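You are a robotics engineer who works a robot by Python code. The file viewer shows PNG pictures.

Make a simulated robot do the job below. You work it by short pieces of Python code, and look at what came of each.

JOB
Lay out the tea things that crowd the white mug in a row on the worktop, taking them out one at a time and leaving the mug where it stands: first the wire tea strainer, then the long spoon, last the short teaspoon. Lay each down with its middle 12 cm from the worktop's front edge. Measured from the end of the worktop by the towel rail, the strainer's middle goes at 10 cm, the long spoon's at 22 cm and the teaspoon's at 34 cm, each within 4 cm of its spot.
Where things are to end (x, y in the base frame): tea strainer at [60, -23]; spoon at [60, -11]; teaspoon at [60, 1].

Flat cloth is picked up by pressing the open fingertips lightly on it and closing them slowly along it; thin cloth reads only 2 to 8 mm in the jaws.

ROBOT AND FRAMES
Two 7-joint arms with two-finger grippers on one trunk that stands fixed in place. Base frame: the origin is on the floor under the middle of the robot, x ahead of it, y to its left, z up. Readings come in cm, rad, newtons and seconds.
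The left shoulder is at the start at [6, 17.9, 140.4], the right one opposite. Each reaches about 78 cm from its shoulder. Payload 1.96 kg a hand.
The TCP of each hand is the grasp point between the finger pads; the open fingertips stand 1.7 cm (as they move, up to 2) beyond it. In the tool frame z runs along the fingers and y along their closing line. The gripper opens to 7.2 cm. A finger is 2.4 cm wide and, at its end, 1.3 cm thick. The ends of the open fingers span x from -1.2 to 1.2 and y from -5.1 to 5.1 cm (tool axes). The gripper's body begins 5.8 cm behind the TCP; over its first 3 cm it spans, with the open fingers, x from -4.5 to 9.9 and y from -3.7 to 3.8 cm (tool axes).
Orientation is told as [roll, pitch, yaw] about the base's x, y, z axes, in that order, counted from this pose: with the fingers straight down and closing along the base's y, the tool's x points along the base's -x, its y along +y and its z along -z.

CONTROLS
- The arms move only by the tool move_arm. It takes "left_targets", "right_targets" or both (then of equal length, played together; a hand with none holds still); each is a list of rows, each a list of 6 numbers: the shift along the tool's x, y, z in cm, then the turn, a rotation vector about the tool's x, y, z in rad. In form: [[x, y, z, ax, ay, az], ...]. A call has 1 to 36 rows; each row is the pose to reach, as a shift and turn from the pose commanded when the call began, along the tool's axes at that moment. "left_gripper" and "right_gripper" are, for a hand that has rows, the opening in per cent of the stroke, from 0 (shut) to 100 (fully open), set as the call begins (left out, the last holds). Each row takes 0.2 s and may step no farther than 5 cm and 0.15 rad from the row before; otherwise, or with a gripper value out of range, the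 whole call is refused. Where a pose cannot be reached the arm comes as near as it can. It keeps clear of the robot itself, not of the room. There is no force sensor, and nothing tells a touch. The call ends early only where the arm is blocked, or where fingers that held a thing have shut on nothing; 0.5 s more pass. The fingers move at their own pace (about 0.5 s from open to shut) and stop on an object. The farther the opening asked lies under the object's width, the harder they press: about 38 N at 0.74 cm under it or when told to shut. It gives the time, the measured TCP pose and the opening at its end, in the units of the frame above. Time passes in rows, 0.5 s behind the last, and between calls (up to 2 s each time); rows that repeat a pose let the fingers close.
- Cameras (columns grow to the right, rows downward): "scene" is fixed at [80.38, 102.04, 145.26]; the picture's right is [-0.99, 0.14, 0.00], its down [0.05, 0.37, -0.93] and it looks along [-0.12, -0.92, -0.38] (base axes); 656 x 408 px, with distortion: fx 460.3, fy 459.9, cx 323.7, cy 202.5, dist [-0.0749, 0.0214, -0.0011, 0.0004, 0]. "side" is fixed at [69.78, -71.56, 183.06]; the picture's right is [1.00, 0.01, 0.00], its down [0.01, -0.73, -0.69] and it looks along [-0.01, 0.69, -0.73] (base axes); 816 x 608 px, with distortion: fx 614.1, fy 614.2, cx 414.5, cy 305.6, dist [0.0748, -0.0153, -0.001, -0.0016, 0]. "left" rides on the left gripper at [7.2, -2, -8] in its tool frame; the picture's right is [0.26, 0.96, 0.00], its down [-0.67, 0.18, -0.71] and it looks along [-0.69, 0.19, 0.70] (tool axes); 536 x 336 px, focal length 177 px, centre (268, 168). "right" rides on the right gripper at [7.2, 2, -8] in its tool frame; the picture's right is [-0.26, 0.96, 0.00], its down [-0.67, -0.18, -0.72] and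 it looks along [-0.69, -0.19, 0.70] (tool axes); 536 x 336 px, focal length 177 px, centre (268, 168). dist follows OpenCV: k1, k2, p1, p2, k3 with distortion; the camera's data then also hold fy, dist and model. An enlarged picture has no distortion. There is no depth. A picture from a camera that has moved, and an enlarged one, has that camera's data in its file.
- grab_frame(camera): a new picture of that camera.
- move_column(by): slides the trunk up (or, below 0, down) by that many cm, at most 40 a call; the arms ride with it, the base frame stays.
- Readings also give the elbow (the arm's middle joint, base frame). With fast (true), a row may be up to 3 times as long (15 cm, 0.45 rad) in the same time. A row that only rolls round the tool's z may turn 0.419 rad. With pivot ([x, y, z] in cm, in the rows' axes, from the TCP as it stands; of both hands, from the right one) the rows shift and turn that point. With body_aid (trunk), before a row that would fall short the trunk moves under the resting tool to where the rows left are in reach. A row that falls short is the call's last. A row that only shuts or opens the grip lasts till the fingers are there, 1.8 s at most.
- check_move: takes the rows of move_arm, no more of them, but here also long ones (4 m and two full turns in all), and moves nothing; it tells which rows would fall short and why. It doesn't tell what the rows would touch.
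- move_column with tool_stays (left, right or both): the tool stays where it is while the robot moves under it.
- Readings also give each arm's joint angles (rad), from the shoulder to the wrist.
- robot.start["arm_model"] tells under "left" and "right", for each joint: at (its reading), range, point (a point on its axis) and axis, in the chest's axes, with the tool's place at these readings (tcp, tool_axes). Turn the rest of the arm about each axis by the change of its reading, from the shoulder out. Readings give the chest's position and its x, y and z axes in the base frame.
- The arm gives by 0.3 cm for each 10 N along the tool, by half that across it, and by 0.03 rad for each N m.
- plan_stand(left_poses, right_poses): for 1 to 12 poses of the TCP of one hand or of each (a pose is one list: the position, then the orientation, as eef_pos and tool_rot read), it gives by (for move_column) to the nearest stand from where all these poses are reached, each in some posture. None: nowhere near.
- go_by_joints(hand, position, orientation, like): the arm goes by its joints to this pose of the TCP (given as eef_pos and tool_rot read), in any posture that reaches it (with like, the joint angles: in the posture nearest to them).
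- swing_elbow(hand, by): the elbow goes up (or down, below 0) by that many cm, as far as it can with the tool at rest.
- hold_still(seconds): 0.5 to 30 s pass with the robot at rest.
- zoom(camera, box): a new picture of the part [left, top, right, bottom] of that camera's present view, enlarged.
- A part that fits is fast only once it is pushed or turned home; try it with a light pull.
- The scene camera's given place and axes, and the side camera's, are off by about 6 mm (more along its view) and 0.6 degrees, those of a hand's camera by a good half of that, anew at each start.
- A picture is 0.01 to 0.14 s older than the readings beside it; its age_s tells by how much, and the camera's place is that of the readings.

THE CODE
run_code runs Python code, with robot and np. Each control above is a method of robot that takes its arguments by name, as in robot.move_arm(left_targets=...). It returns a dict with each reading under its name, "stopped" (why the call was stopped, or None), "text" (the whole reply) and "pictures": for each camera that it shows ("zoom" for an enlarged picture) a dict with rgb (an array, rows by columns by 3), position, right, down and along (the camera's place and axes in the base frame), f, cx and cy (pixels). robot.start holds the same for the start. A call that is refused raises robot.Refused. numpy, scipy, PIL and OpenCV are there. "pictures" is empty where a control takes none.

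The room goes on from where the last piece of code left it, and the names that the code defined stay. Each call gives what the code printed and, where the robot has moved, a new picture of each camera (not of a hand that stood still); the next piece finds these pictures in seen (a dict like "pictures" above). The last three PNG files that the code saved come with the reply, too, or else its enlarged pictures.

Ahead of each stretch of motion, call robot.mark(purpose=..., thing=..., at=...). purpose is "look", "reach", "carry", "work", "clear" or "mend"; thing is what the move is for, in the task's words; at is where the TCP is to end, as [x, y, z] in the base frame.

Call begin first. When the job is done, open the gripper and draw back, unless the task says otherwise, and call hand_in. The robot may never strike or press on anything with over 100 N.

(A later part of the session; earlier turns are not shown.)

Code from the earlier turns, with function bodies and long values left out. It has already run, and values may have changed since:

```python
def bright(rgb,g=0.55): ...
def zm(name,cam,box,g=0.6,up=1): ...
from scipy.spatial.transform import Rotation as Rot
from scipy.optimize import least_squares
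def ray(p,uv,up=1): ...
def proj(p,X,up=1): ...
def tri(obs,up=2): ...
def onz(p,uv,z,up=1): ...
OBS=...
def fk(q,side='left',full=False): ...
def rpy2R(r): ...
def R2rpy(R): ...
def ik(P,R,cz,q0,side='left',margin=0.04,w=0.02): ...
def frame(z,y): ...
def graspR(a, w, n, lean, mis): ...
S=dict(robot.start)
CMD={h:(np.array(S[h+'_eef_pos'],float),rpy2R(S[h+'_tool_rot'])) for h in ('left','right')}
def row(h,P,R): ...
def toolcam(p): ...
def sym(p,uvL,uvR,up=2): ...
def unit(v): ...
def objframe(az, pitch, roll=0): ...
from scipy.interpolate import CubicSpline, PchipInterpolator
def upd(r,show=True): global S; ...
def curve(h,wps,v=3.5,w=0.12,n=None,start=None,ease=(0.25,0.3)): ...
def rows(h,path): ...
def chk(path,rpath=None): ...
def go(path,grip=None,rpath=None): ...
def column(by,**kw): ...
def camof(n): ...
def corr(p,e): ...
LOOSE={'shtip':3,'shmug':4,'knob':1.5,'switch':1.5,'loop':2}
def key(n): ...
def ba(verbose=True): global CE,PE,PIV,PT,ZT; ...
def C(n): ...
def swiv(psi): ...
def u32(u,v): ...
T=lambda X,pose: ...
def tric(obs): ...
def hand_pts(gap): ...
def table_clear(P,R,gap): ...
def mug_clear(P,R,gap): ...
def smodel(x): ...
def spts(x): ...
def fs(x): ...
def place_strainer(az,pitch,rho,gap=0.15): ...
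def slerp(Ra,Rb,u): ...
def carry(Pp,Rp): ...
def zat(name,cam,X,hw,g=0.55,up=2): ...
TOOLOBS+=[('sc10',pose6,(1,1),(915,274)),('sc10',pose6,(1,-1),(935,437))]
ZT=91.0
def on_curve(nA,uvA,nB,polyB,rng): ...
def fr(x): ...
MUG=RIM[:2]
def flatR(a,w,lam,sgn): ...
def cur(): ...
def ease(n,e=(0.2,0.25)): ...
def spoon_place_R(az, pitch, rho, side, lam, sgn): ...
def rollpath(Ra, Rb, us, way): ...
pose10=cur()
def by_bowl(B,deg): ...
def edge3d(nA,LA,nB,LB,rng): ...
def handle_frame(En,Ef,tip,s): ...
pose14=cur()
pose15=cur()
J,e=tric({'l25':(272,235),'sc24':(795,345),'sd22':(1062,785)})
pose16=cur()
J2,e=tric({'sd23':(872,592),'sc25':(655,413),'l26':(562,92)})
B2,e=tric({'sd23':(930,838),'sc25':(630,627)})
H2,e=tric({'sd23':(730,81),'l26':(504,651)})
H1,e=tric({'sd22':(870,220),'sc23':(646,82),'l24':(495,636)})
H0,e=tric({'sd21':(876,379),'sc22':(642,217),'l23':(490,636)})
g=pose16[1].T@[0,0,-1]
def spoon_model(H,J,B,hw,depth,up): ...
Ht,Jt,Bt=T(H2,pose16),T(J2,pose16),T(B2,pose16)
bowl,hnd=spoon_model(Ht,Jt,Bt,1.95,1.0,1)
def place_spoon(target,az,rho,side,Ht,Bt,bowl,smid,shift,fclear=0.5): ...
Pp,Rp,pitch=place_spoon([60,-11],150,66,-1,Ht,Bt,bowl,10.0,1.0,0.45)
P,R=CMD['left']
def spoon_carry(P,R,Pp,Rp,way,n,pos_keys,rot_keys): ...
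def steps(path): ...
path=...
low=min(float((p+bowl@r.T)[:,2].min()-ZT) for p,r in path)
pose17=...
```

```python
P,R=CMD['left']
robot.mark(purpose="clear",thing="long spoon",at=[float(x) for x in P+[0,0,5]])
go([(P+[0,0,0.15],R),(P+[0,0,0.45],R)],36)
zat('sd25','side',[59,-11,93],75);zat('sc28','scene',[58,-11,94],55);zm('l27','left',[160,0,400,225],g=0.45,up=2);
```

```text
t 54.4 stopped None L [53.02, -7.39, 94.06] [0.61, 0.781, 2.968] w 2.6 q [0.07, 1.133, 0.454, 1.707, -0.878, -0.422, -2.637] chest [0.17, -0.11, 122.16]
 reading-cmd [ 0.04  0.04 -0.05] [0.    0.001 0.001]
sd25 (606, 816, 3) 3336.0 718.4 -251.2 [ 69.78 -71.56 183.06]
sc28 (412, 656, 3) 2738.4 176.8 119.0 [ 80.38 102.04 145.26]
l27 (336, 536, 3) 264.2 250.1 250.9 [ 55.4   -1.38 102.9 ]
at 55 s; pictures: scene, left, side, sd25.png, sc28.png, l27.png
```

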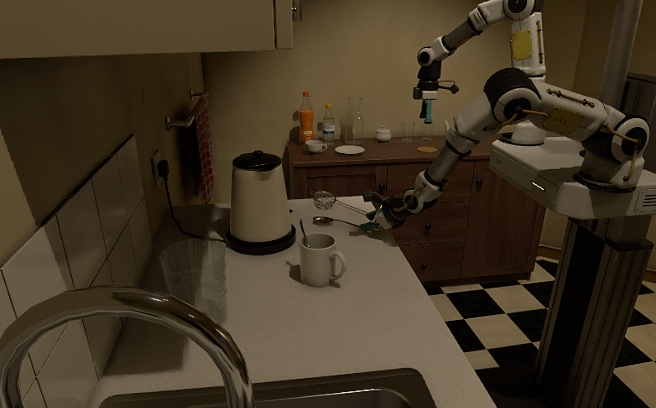

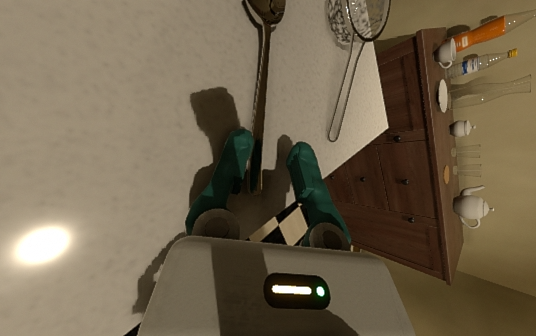

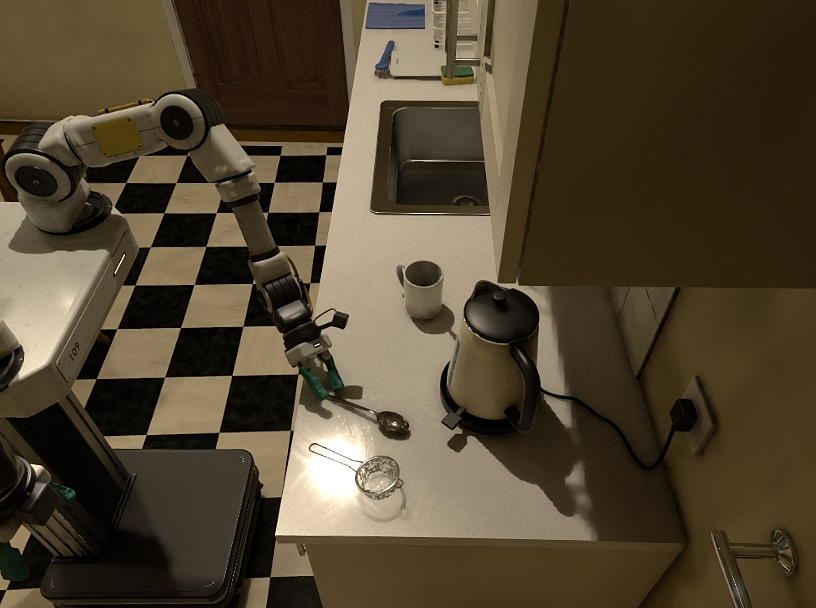

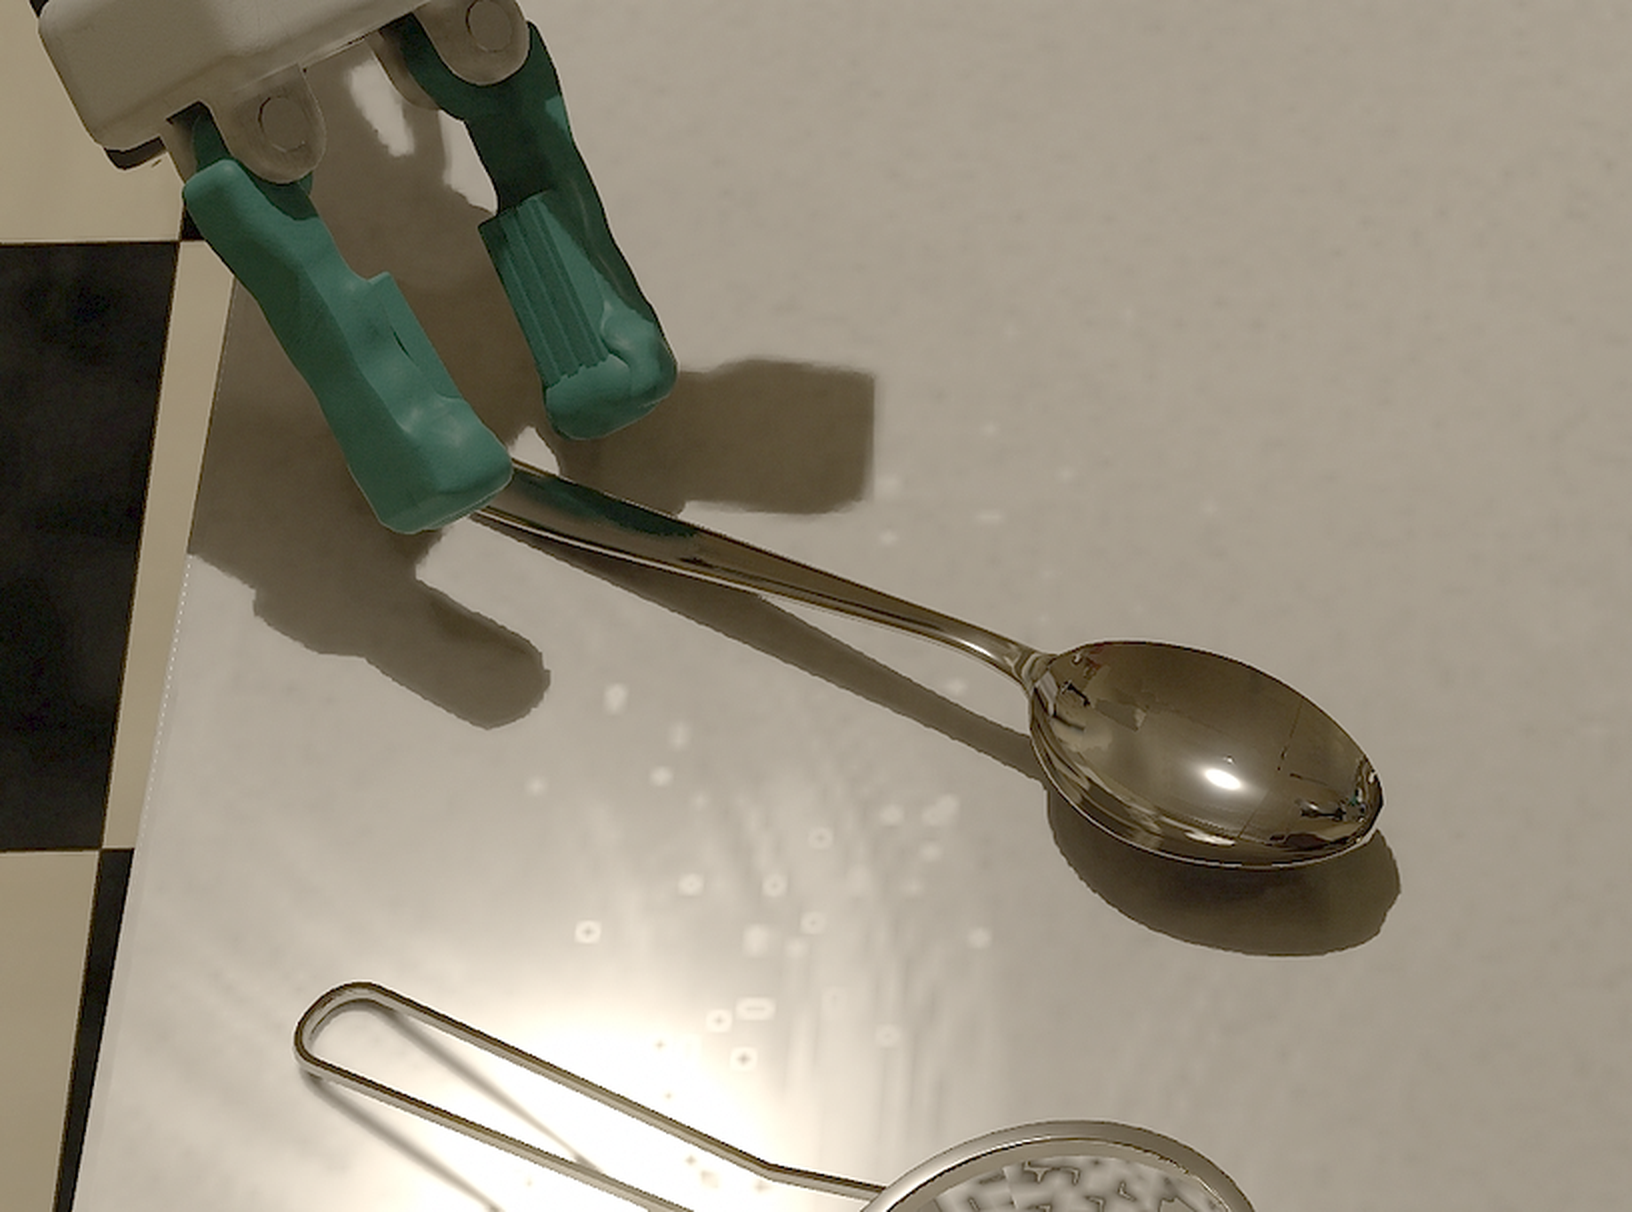

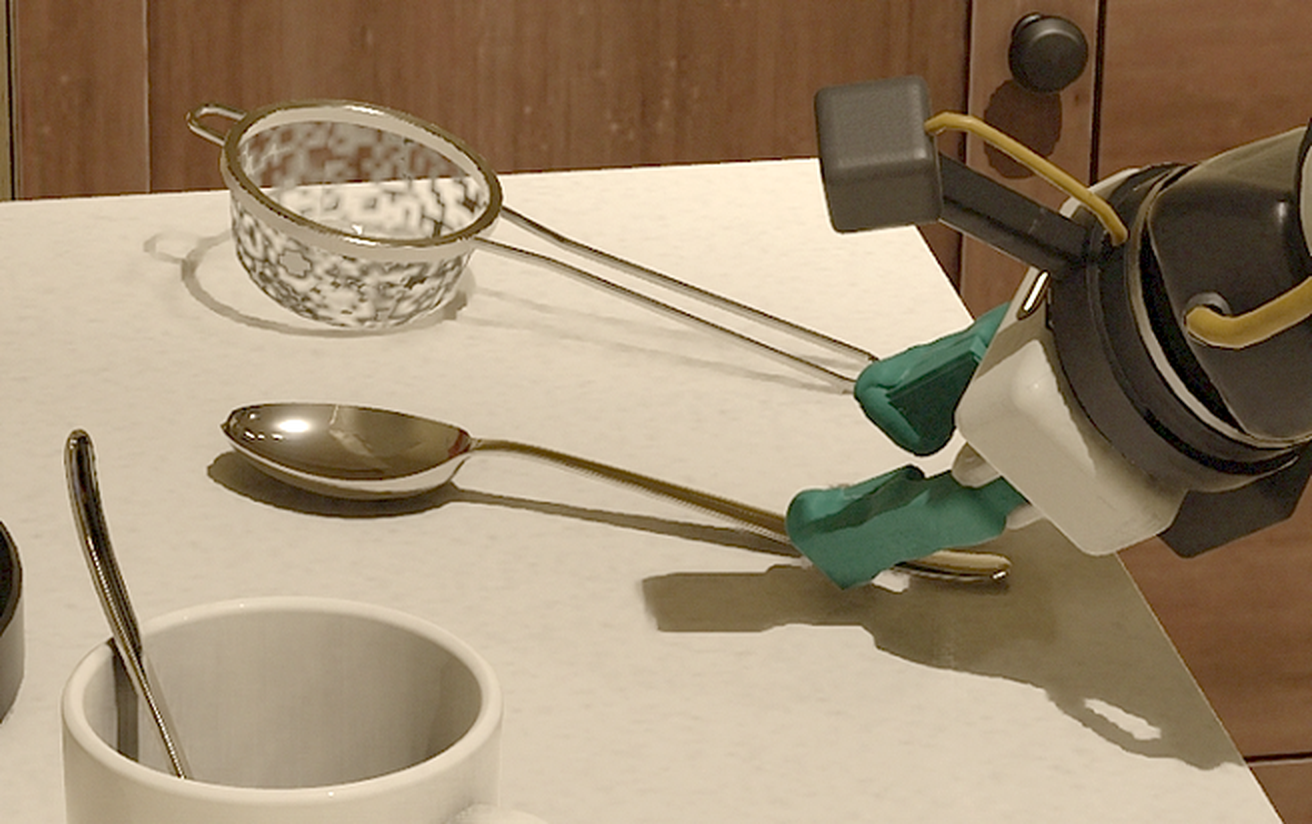

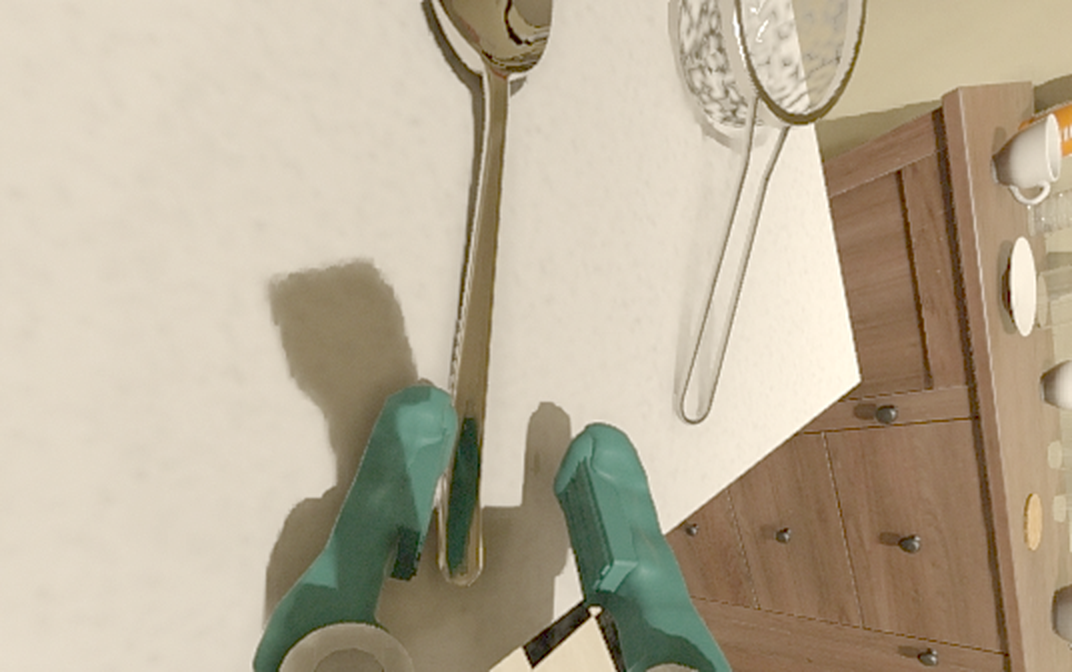

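```python
tipT=PT['tea'];print(proj(C('sc28'),tipT,2))
a_t=unit([-0.13,0.29,-0.95]);w_t=unit([0.55,0.82,0.16]);w_t=unit(w_t-a_t*(w_t@a_t));n_t=np.cross(w_t,a_t);print(n_t)
Gt=tipT+a_t*1.6
def edgeR(a,w,n,lean): l=np.radians(lean);return frame(-n*np.cos(l)+a*np.sin(l),-w)
Rg=edgeR(a_t,w_t,n_t,25);Pg=Gt-Rg[:,2]*1.05;Ppre=Pg-Rg[:,2]*2.8
P,R=CMD['left'];print(Rg[:,0],Rg[:,2],Rot.from_matrix(R.T@Rg).magnitude(),mug_clear(Pg,Rg,2.6))
path=curve('left',[(P+[0,0.7,3.5],slerp(R,Rg,0.05)),([60,5,104.5],slerp(R,Rg,0.6)),(Ppre-Rg[:,2]*2.5+[-1,-1.5,0],slerp(R,Rg,0.95)),(Ppre,Rg)],v=3.8)
print([(min(table_clear(p,r,2.6).values()),min(mug_clear(p,r,2.6).values())) for p,r in path],steps(path))
robot.mark(purpose="reach",thing="short teaspoon",at=[float(x) for x in Pg])
if chk(path+[(Pg,Rg)]):
    go(path);pose18=cur();print(S['left_elbow'])
    zat('sd26','side',[71,12,104],45);zat('sc29','scene',[71,12,104],55);zat('l28','left',[72,13,99],85,g=0.45)
```

```text
[ 77.88889085 431.17293215]
[-0.82383732  0.50075016  0.26559621]
[ 0.46578306 -0.47399667  0.7472438 ] [ 0.6918057  -0.33148839 -0.6414985 ] 0.5944745588851174 {'palm': 4.1, 'box': 2.7, 'flange': 5.3, 'wrist': 8.8, 'cam': 12.5, 'f-': 0.8, 'f+': 0.7}
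[(1.3, 15.9), (3.4, 16.3), (5.9, 16.5), (7.8, 15.2), (9.3, 12.8), (10.5, 9.6), (11.7, 6.4), (12.6, 4.0), (13.2, 3.7), (13.2, 3.4), (12.2, 2.3), (11.6, 1.7)] (np.float64(3.66), 0.077)
13 rows: every row is in reach
t 57.9 stopped None L [70.33, 12.82, 105.13] [-0.261, 0.844, 2.348] w 2.6 q [0.129, 1.002, 0.164, 1.25, -1.963, -0.297, -1.82] chest [0.2, -0.08, 122.19]
 reading-cmd [ 0.01 -0.02 -0.03] [-0.002  0.001 -0.002]
[30.49, 20.36, 134.09]
sd26 (606, 816, 3) 5563.8 294.4 611.3 [ 69.78 -71.56 183.06]
sc29 (412, 656, 3) 2738.4 409.7 95.1 [ 80.38 102.04 145.26]
l28 (336, 536, 3) 557.8 296.4 218.4 [ 69.28  13.84 115.98]
at 58 s; pictures: scene, left, side, sd26.png, sc29.png, l28.png
```

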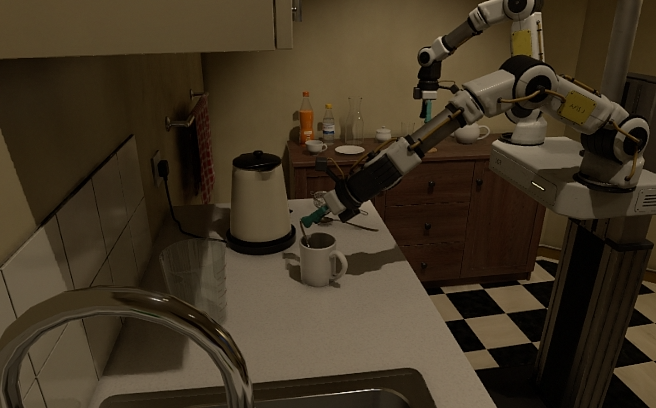

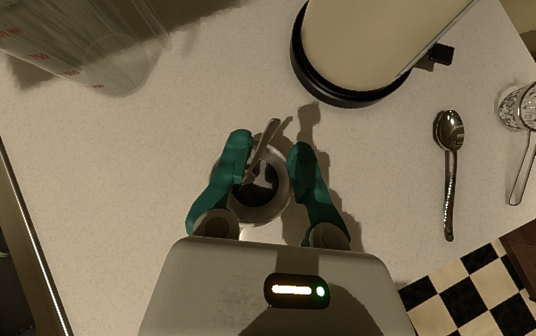

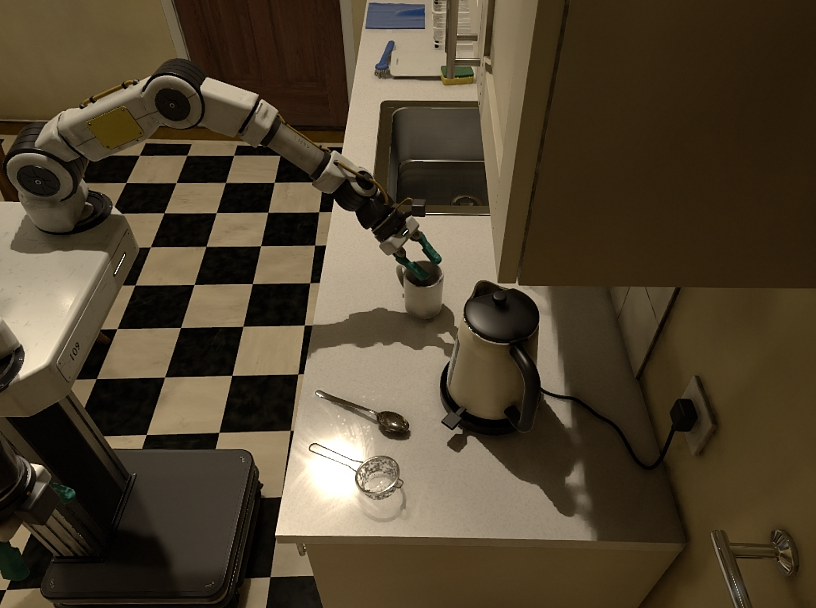

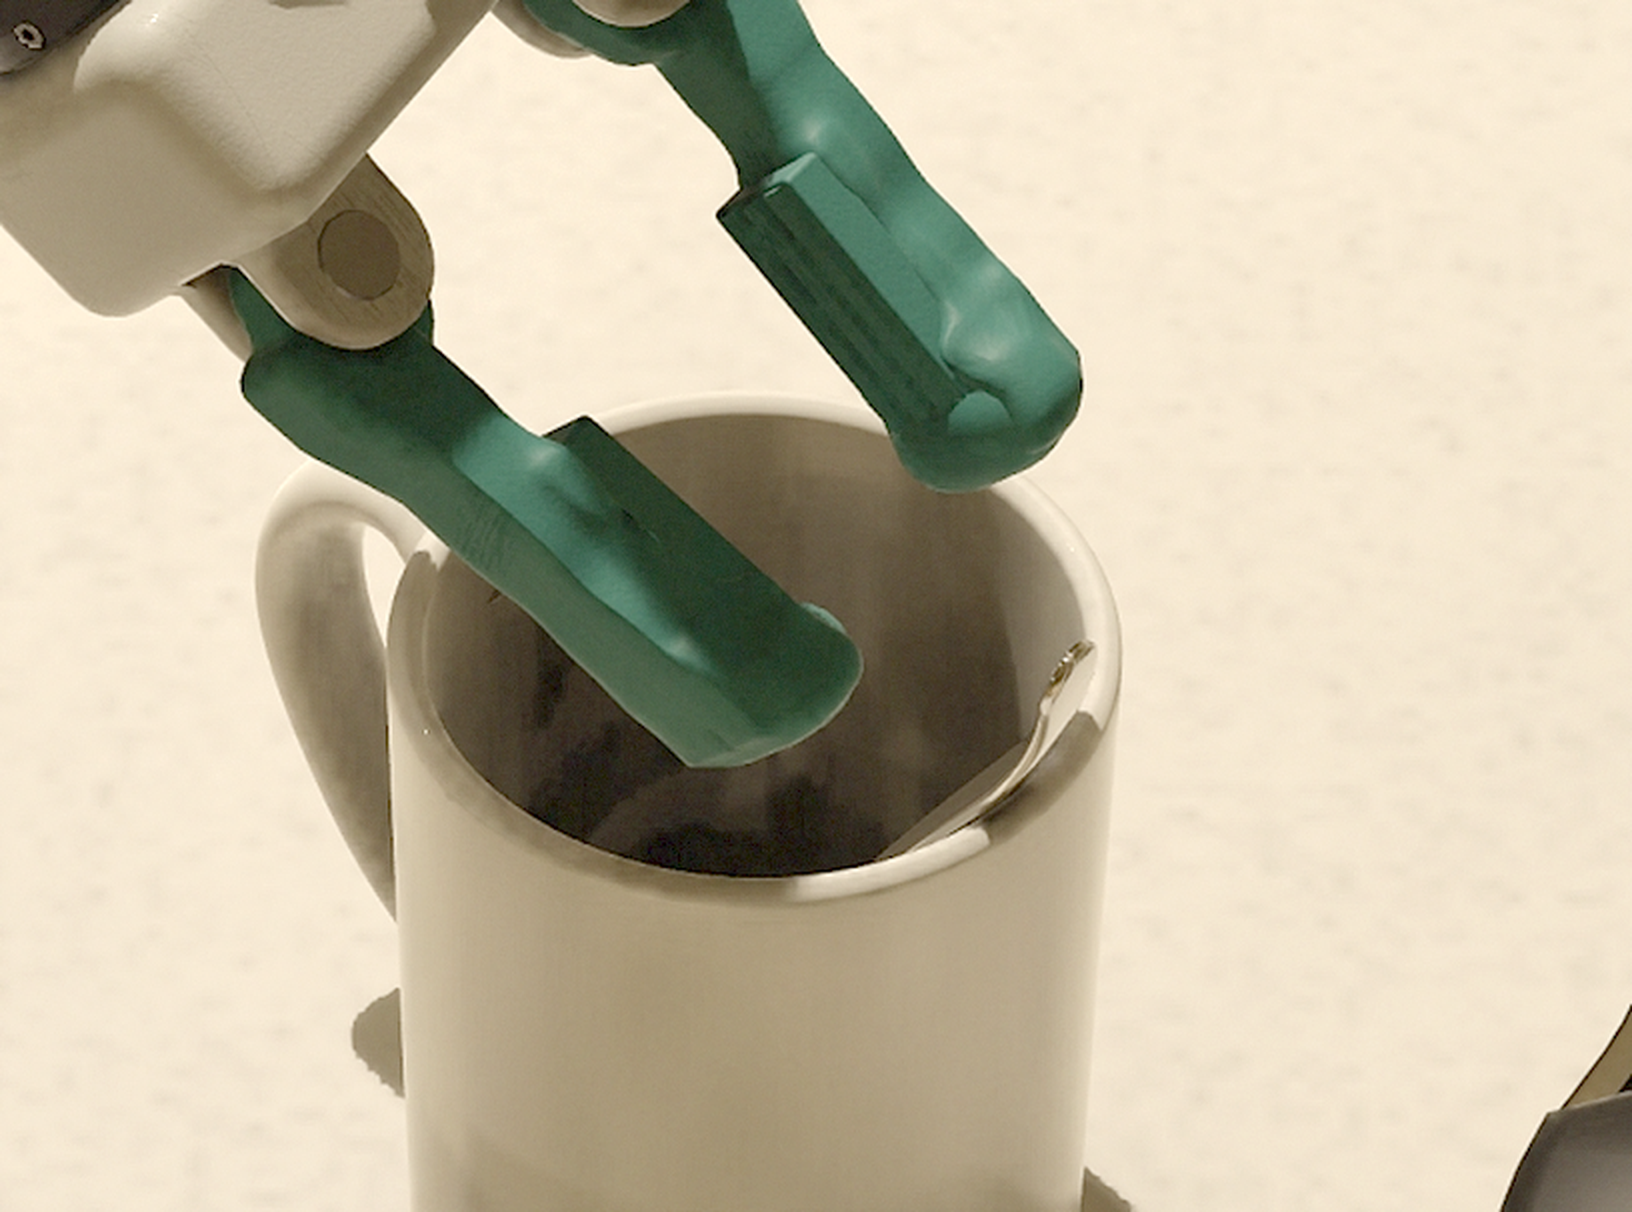

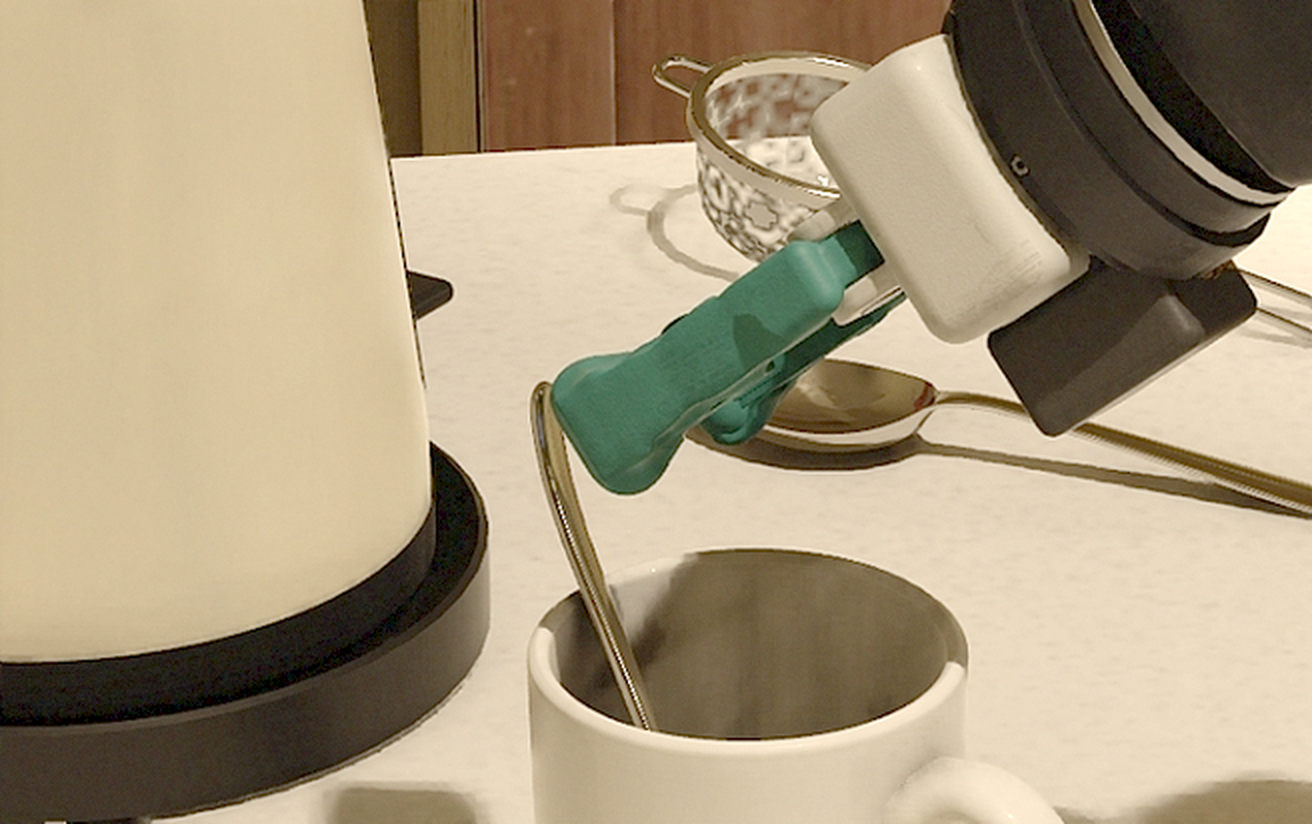

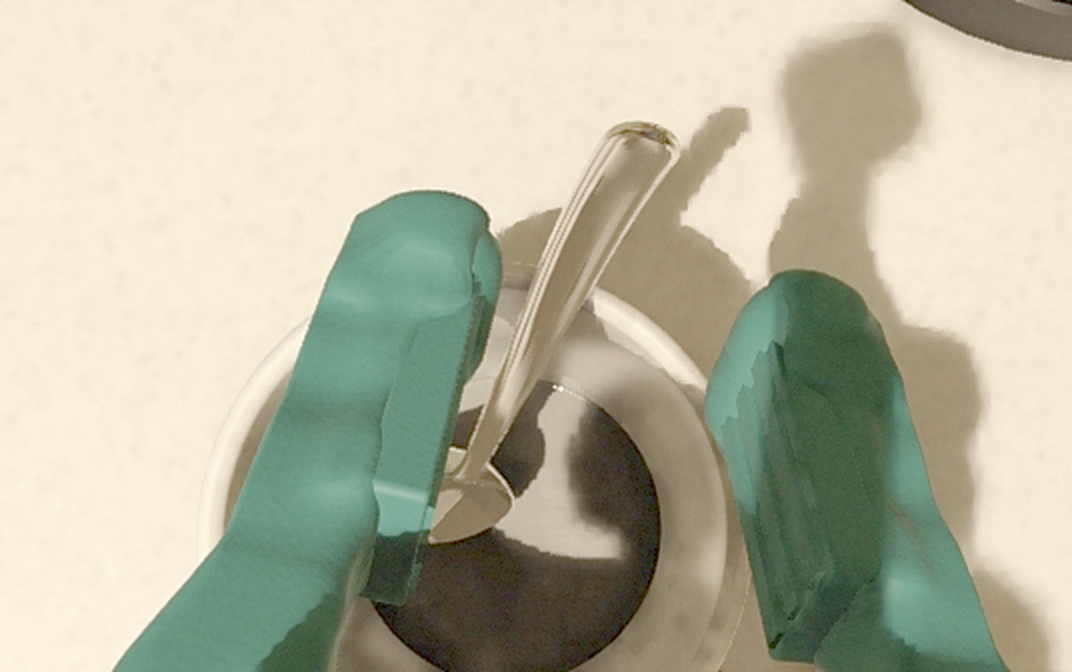

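```python
TOOLOBS+=[('sd26',pose18,(1,1),(359,255)),('sd17',pose10,(-1,-1),(408,677)),('sd24',pose17,(1,1),(283,138)),('sd24',pose17,(1,-1),(491,38))]
OBS['tea2']={'l28':(648,126),'sc29':(543,383),'sd26':(1072,655)};LOOSE['tea2']=2
spt=ba();ZT=91.0;tipT=PT['tea2'];print(tipT,PE[key('l28')].round(3))
Ep=edge3d('l28',[(609,141),(594,165),(568,215),(543,270),(522,330),(500,395)],'sc29',[(539,370),(539,395),(543,450),(558,510),(580,570),(607,640),(643,725)],(8,25))
Em=edge3d('l28',[(672,160),(653,190),(620,240),(590,285),(553,350),(518,405)],'sc29',[(548,370),(550,392),(558,440),(573,490),(596,560),(620,630),(652,720)],(8,25))
print(Ep.round(2),Em.round(2));print(proj(C('sd26'),Ep,2).round().tolist(),proj(C('sd26'),Em,2).round().tolist())
zat('l29','left',tipT+[-0.3,0.6,-1.8],45,g=0.6);zat('sd27','side',tipT+[-0.3,0.6,-1.8],20,g=0.7);zat('sc30','scene',tipT+[-0.3,0.6,-1.8],25,g=0.6);
```

```text
cost 43.1 table 91.08 0.07 pivot [ 0.93  2.49 -5.02] [('spoon', 'r1', [-1.4, -4.2]), ('tea', 'sd1', [-5.6, 2.3]), ('shmug', 'l1', [-0.5, -4.5]), ('htip3', 'l9', [6.7, -2.9]), ('htip3', 'sd7', [-12.3, 4.8]), ('htip3', 'sc5', [-6.9, -9.2]), ('shN', 'sc10', [-5.6, -4.1]), ('shN', 'r3', [8.3, -0.8])]
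scene [-0.033 -0.202 -0.66  -0.003 -0.001  0.002]
side [-0.046 -0.024 -0.395 -0.001 -0.004 -0.002]
left [-0.116 -0.289 -0.645  0.001 -0.004  0.007]
right [ 0.03  -0.032  0.37  -0.     0.003 -0.002]
[ 73.21597889  11.03107926 104.1331496 ] [ 0.06   0.028  0.005 -0.     0.001  0.   ]
[[ 73.31  11.5  103.96]
 [ 73.3   11.68 103.35]
 [ 73.12  12.11 102.33]
 [ 72.81  12.63 101.34]
 [ 72.37  13.19 100.11]
 [ 71.8   13.9   98.66]] [[ 72.98  10.77 103.28]
 [ 72.88  11.02 102.7 ]
 [ 72.64  11.55 101.85]
 [ 72.4   12.09 101.06]
 [ 71.97  12.87  99.7 ]
 [ 71.56  13.7   98.46]]
[[1082.0, 635.0], [1078.0, 665.0], [1058.0, 707.0], [1025.0, 740.0], [980.0, 785.0], [924.0, 835.0]] [[1049.0, 731.0], [1037.0, 754.0], [1011.0, 776.0], [986.0, 794.0], [942.0, 833.0], [901.0, 860.0]]
l29 (336, 536, 3) 1042.9 262.1 406.7 [ 69.28  13.84 115.98]
sd27 (606, 816, 3) 9909.5 44.5 723.5 [ 69.78 -71.56 183.06]
sc30 (412, 656, 3) 6028.2 612.2 -122.3 [ 80.38 102.04 145.26]
at 58 s; pictures: l29.png, sd27.png, sc30.png
```

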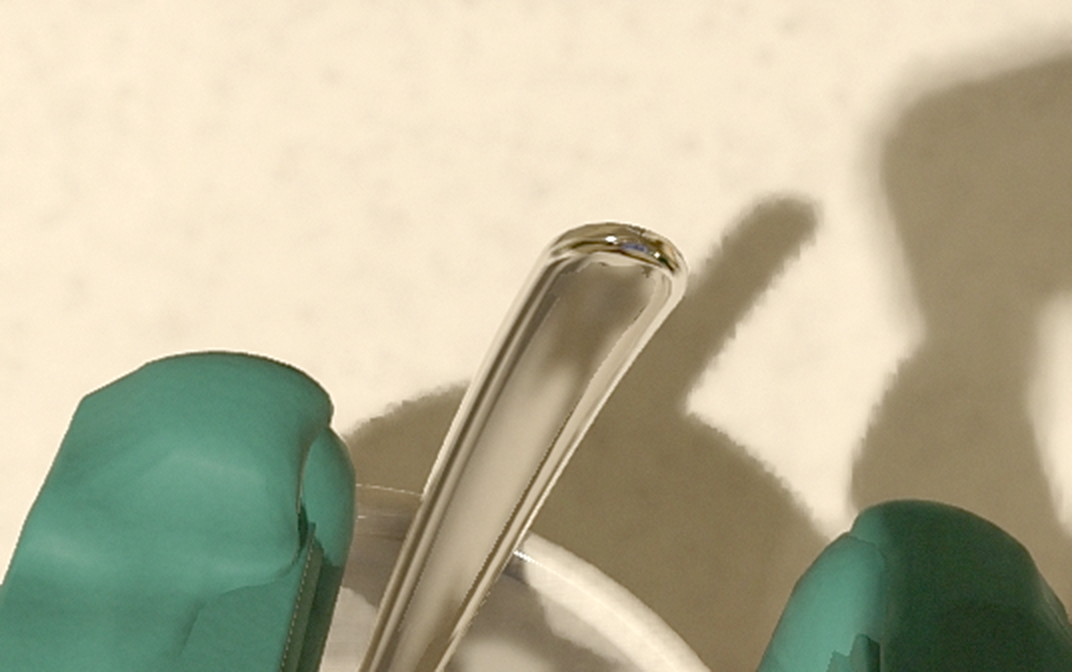

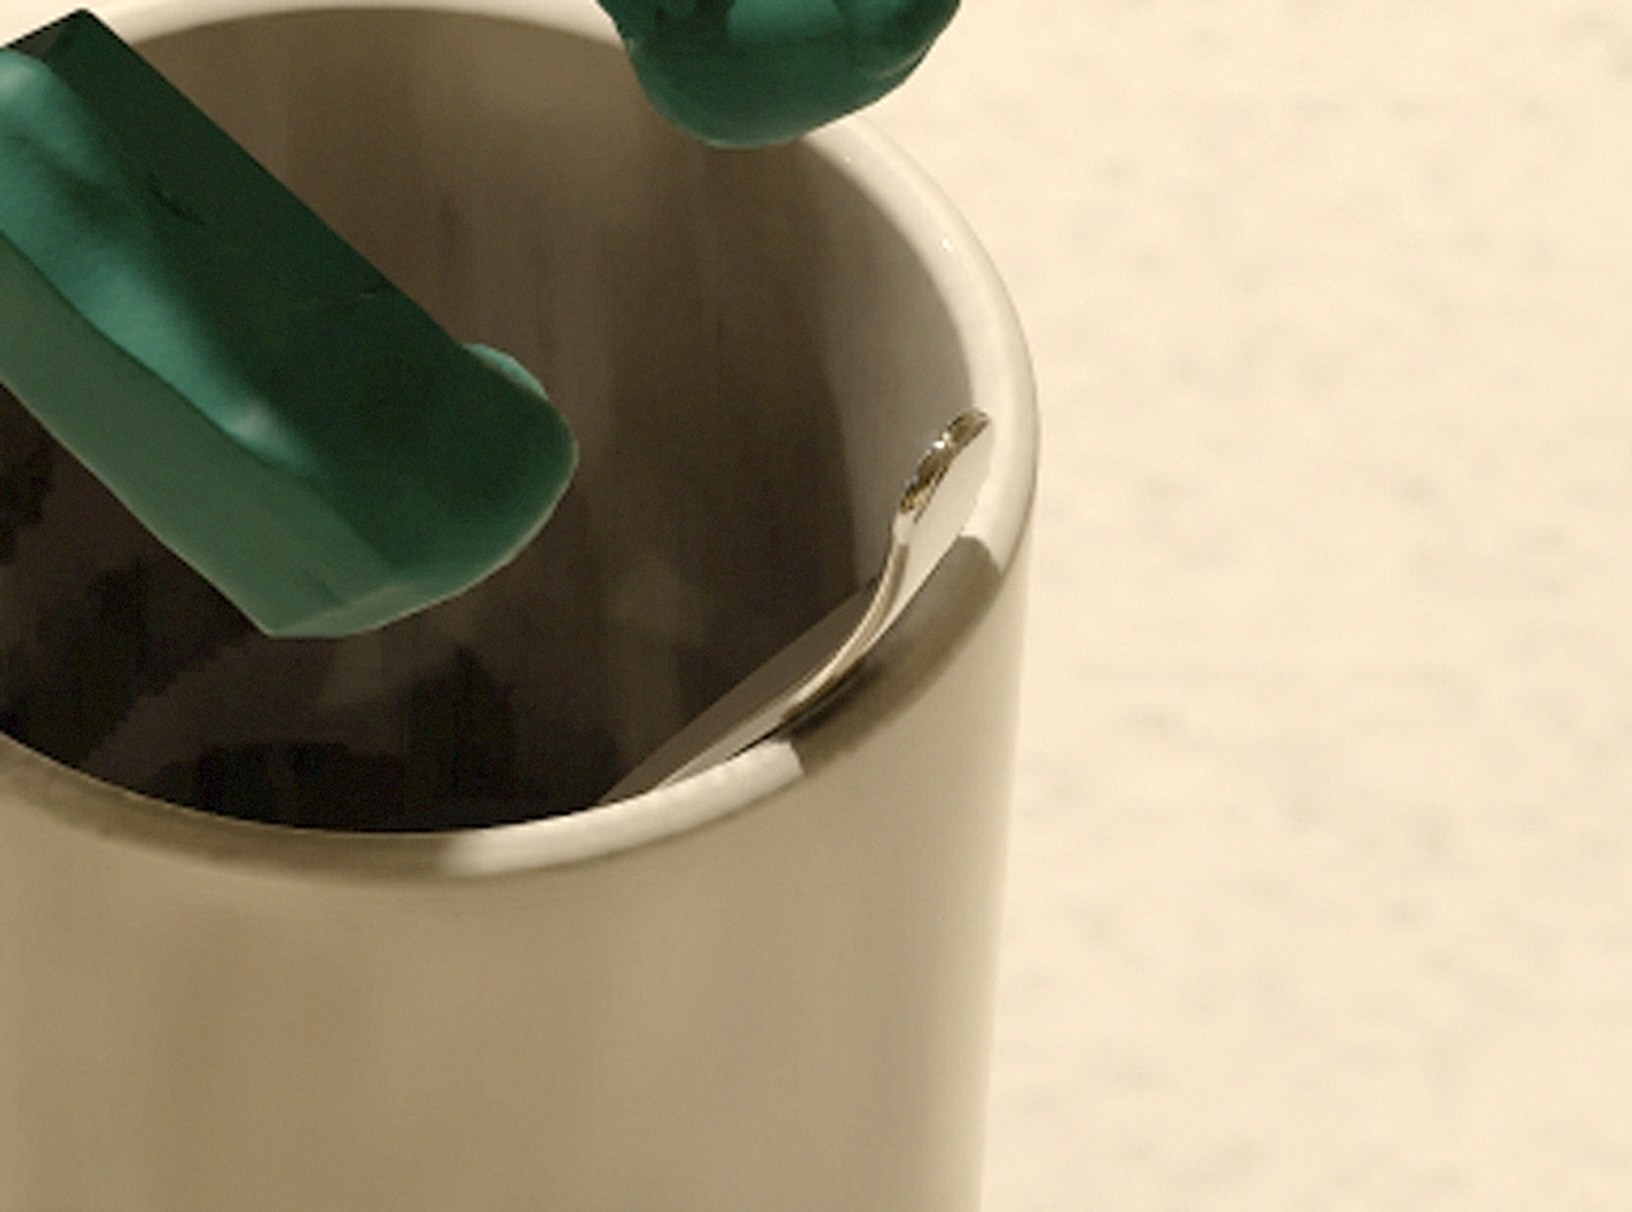

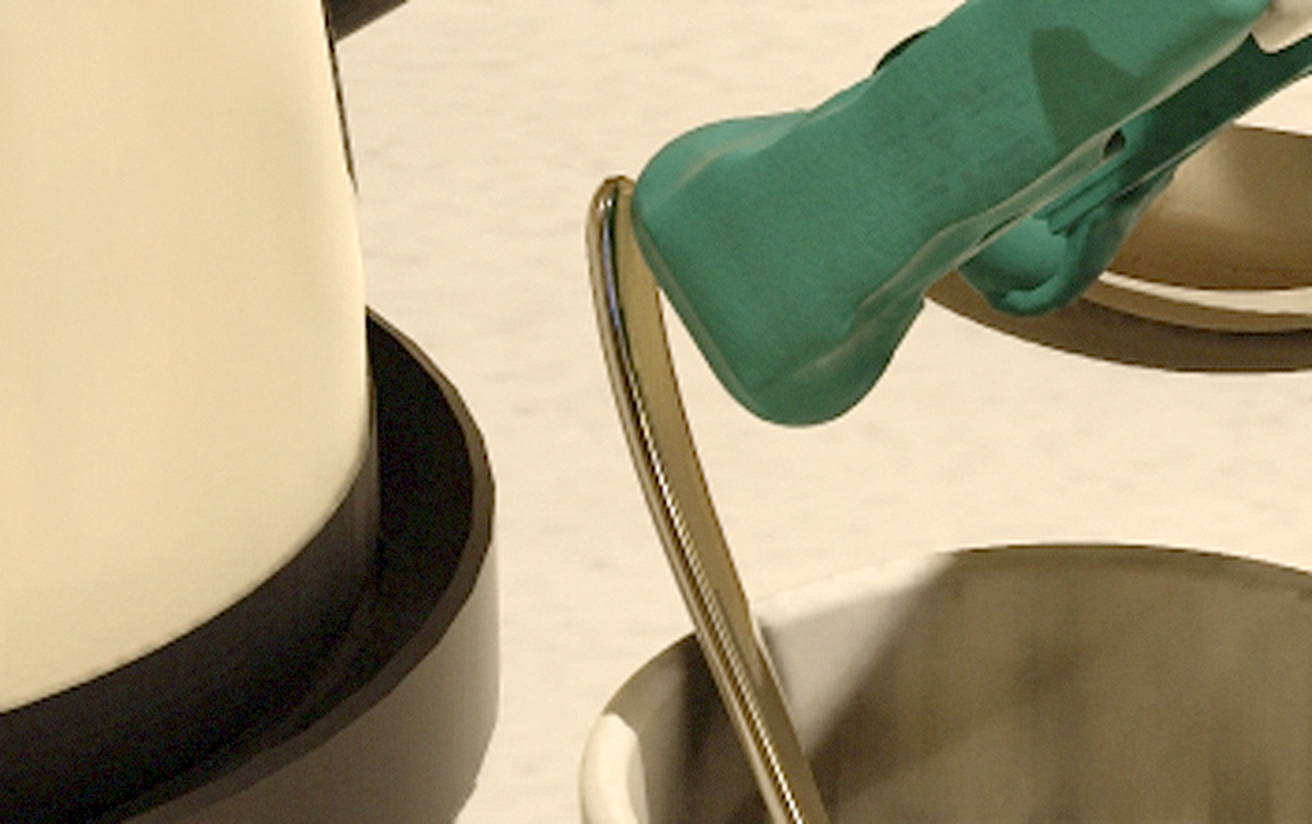

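```python
sil2={('l29',1):[(535,268),(505,322),(468,395),(430,485),(400,565),(368,655)],('l29',-1):[(683,292),(645,348),(595,425),(545,505),(495,585),(452,660)],
('sc30',1):[(594,290),(612,380),(640,480),(680,590),(722,695),(775,815)],('sc30',-1):[(662,300),(682,390),(712,495),(745,595),(783,700),(822,812)],
('sd27',1):[(980,490),(955,550),(830,612),(760,665),(690,720)]}
cen={('sd27',-1):[(904,520),(893,580),(868,632),(830,678),(785,712)]}
F0=np.c_[a_t,w_t,np.cross(a_t,w_t)]
ss=np.linspace(0.35,6,240)
def tmodel(x,s=ss):
    F=F0@Rot.from_rotvec(x[3:6]).as_matrix();s=np.atleast_1d(s);u=s-1.6
    c=tipT+a_t*1.6+x[:3]+np.outer(u,F[:,0])+np.outer(x[6]*u**2+x[7]*u**3,F[:,2]);hw=x[8]+x[9]*u+x[10]*u**2
    return c,hw,F
def ft(x):
    c,hw,F=tmodel(x);r=[]
    for D,rad in ((sil2,x[11]),(cen,0)):
        for (n,sg),L in D.items():
            cam=C(n);X=c+sg*hw[:,None]*F[:,1];uv=proj(cam,X,2);sc=2*cam['f']/((X-cam['position'])@cam['along'])
            for j,q in enumerate(L):
                i=min(np.linalg.norm(uv-q,axis=1).argmin(),len(ss)-2);t=unit(uv[i+1]-uv[i]);nrm=np.array([t[1],-t[0]]);d=(q-uv[i])@nrm/sc[i]
                side={'l29':-sg,'sc30':-sg,'sd27':(1 if j<2 else -1)}[n]
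                r.append((d-side*rad+(x[12] if n=='sc30' else x[13] if n=='sd27' else 0))/0.01)
    tp=tmodel(x,0.03)[0][0]
    for n,q in (('l29',(622,238)),('sc30',(617,180)),('sd27',(945,440))):
        cam=C(n);r+=list((proj(cam,tp,2)-q)/(2*cam['f']/((tp-cam['position'])@cam['along']))/0.04)
    return np.r_[r,x[12:14]/0.04,(x[11]-0.1)/0.03]
s=least_squares(ft,np.r_[np.zeros(6),-0.04,0.003,0.35,-0.01,0,0.1,0,0]);xt=s.x;print(xt.round(3),np.abs(s.fun).max())
c,hw,F=tmodel(xt,1.6);Gt=c[0];a_t2,w_t2=F[:,0],F[:,1];print(Gt,a_t2,w_t2,np.sqrt(np.diag(np.linalg.inv(s.jac.T@s.jac)))[:6].round(3))
n_t2=np.cross(w_t2,a_t2)
Rg=edgeR(a_t2,w_t2,n_t2,22);Pg=Gt-Rg[:,2]*1.0;print(T(Gt,pose18),Rot.from_matrix(pose18[1].T@Rg).as_rotvec(),mug_clear(Pg,Rg,2.6),mug_clear(Pg,Rg,1.0))
print(proj(C('sd26'),pose18[0]+pose18[1]@PIV,2))
```

```text
[ 0.062  0.013  0.003 -0.063  0.098  0.096 -0.063  0.007  0.358 -0.01
 -0.009  0.117 -0.016  0.024] 3.9795562317521767
[ 73.06991752  11.50688464 102.61839664] [-0.16025812  0.41232698 -0.89682986] [0.5131412  0.8109512  0.28114811] [0.012 0.02  0.03  0.011 0.006 0.003]
[ 0.02 -0.02  3.94] [ 0.09860381 -0.04543164  0.06301077] {'palm': 4.0, 'box': 2.7, 'flange': 5.4, 'wrist': 9.3, 'cam': 12.4, 'f-': 0.9, 'f+': 0.7} {'palm': 4.0, 'box': 2.7, 'flange': 5.4, 'wrist': 9.3, 'cam': 12.4, 'f-': 0.7, 'f+': 0.6}
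[359.72180607 254.31200192]
at 58 s; pictures: none, as the robot has not moved
```

```python
P,R=CMD['left']
Rg=edgeR(a_t2,w_t2,n_t2,25);Pg=Gt-a_t2*0.1-Rg[:,2]*1.0+(P-pose18[0])
path=curve('left',[(Pg,Rg)],v=1.1,w=0.05)
robot.mark(purpose="reach",thing="short teaspoon",at=[float(x) for x in Pg])
if chk(path):
    go(path);go([path[-1]],0)
pose19=cur();print(T(Gt,pose19))
zat('sd28','side',[72,12,103],35);zat('sc31','scene',[72,12,103],40);zm('l30','left',[205,105,345,215],g=0.5,up=2);
```

```text
4 rows: every row is in reach
t 59.2 stopped None L [72.37, 11.65, 103.36] [-0.384, 0.734, 2.31] w 2.6 q [-0.103, 1.093, -0.11, 1.1, -2.086, -0.272, -1.525] chest [0.21, -0.09, 122.19]
 reading-cmd [-0.01 -0.04 -0.07] [-0.003  0.001 -0.003]
t 60.2 stopped None L [72.42, 11.7, 103.36] [-0.385, 0.733, 2.314] w 0.92 q [-0.105, 1.096, -0.115, 1.094, -2.087, -0.278, -1.52] chest [0.21, -0.09, 122.19]
 reading-cmd [ 0.04  0.01 -0.07] [-0.002  0.001  0.001]
[-0.06  0.03  1.  ]
sd28 (606, 816, 3) 7014.9 208.0 646.2 [ 69.78 -71.56 183.06]
sc31 (412, 656, 3) 3766.1 473.3 16.9 [ 80.38 102.04 145.26]
l30 (336, 536, 3) 540.4 246.6 192.4 [ 71.42  11.07 114.39]
at 60 s; pictures: scene, left, side, sd28.png, sc31.png, l30.png
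```

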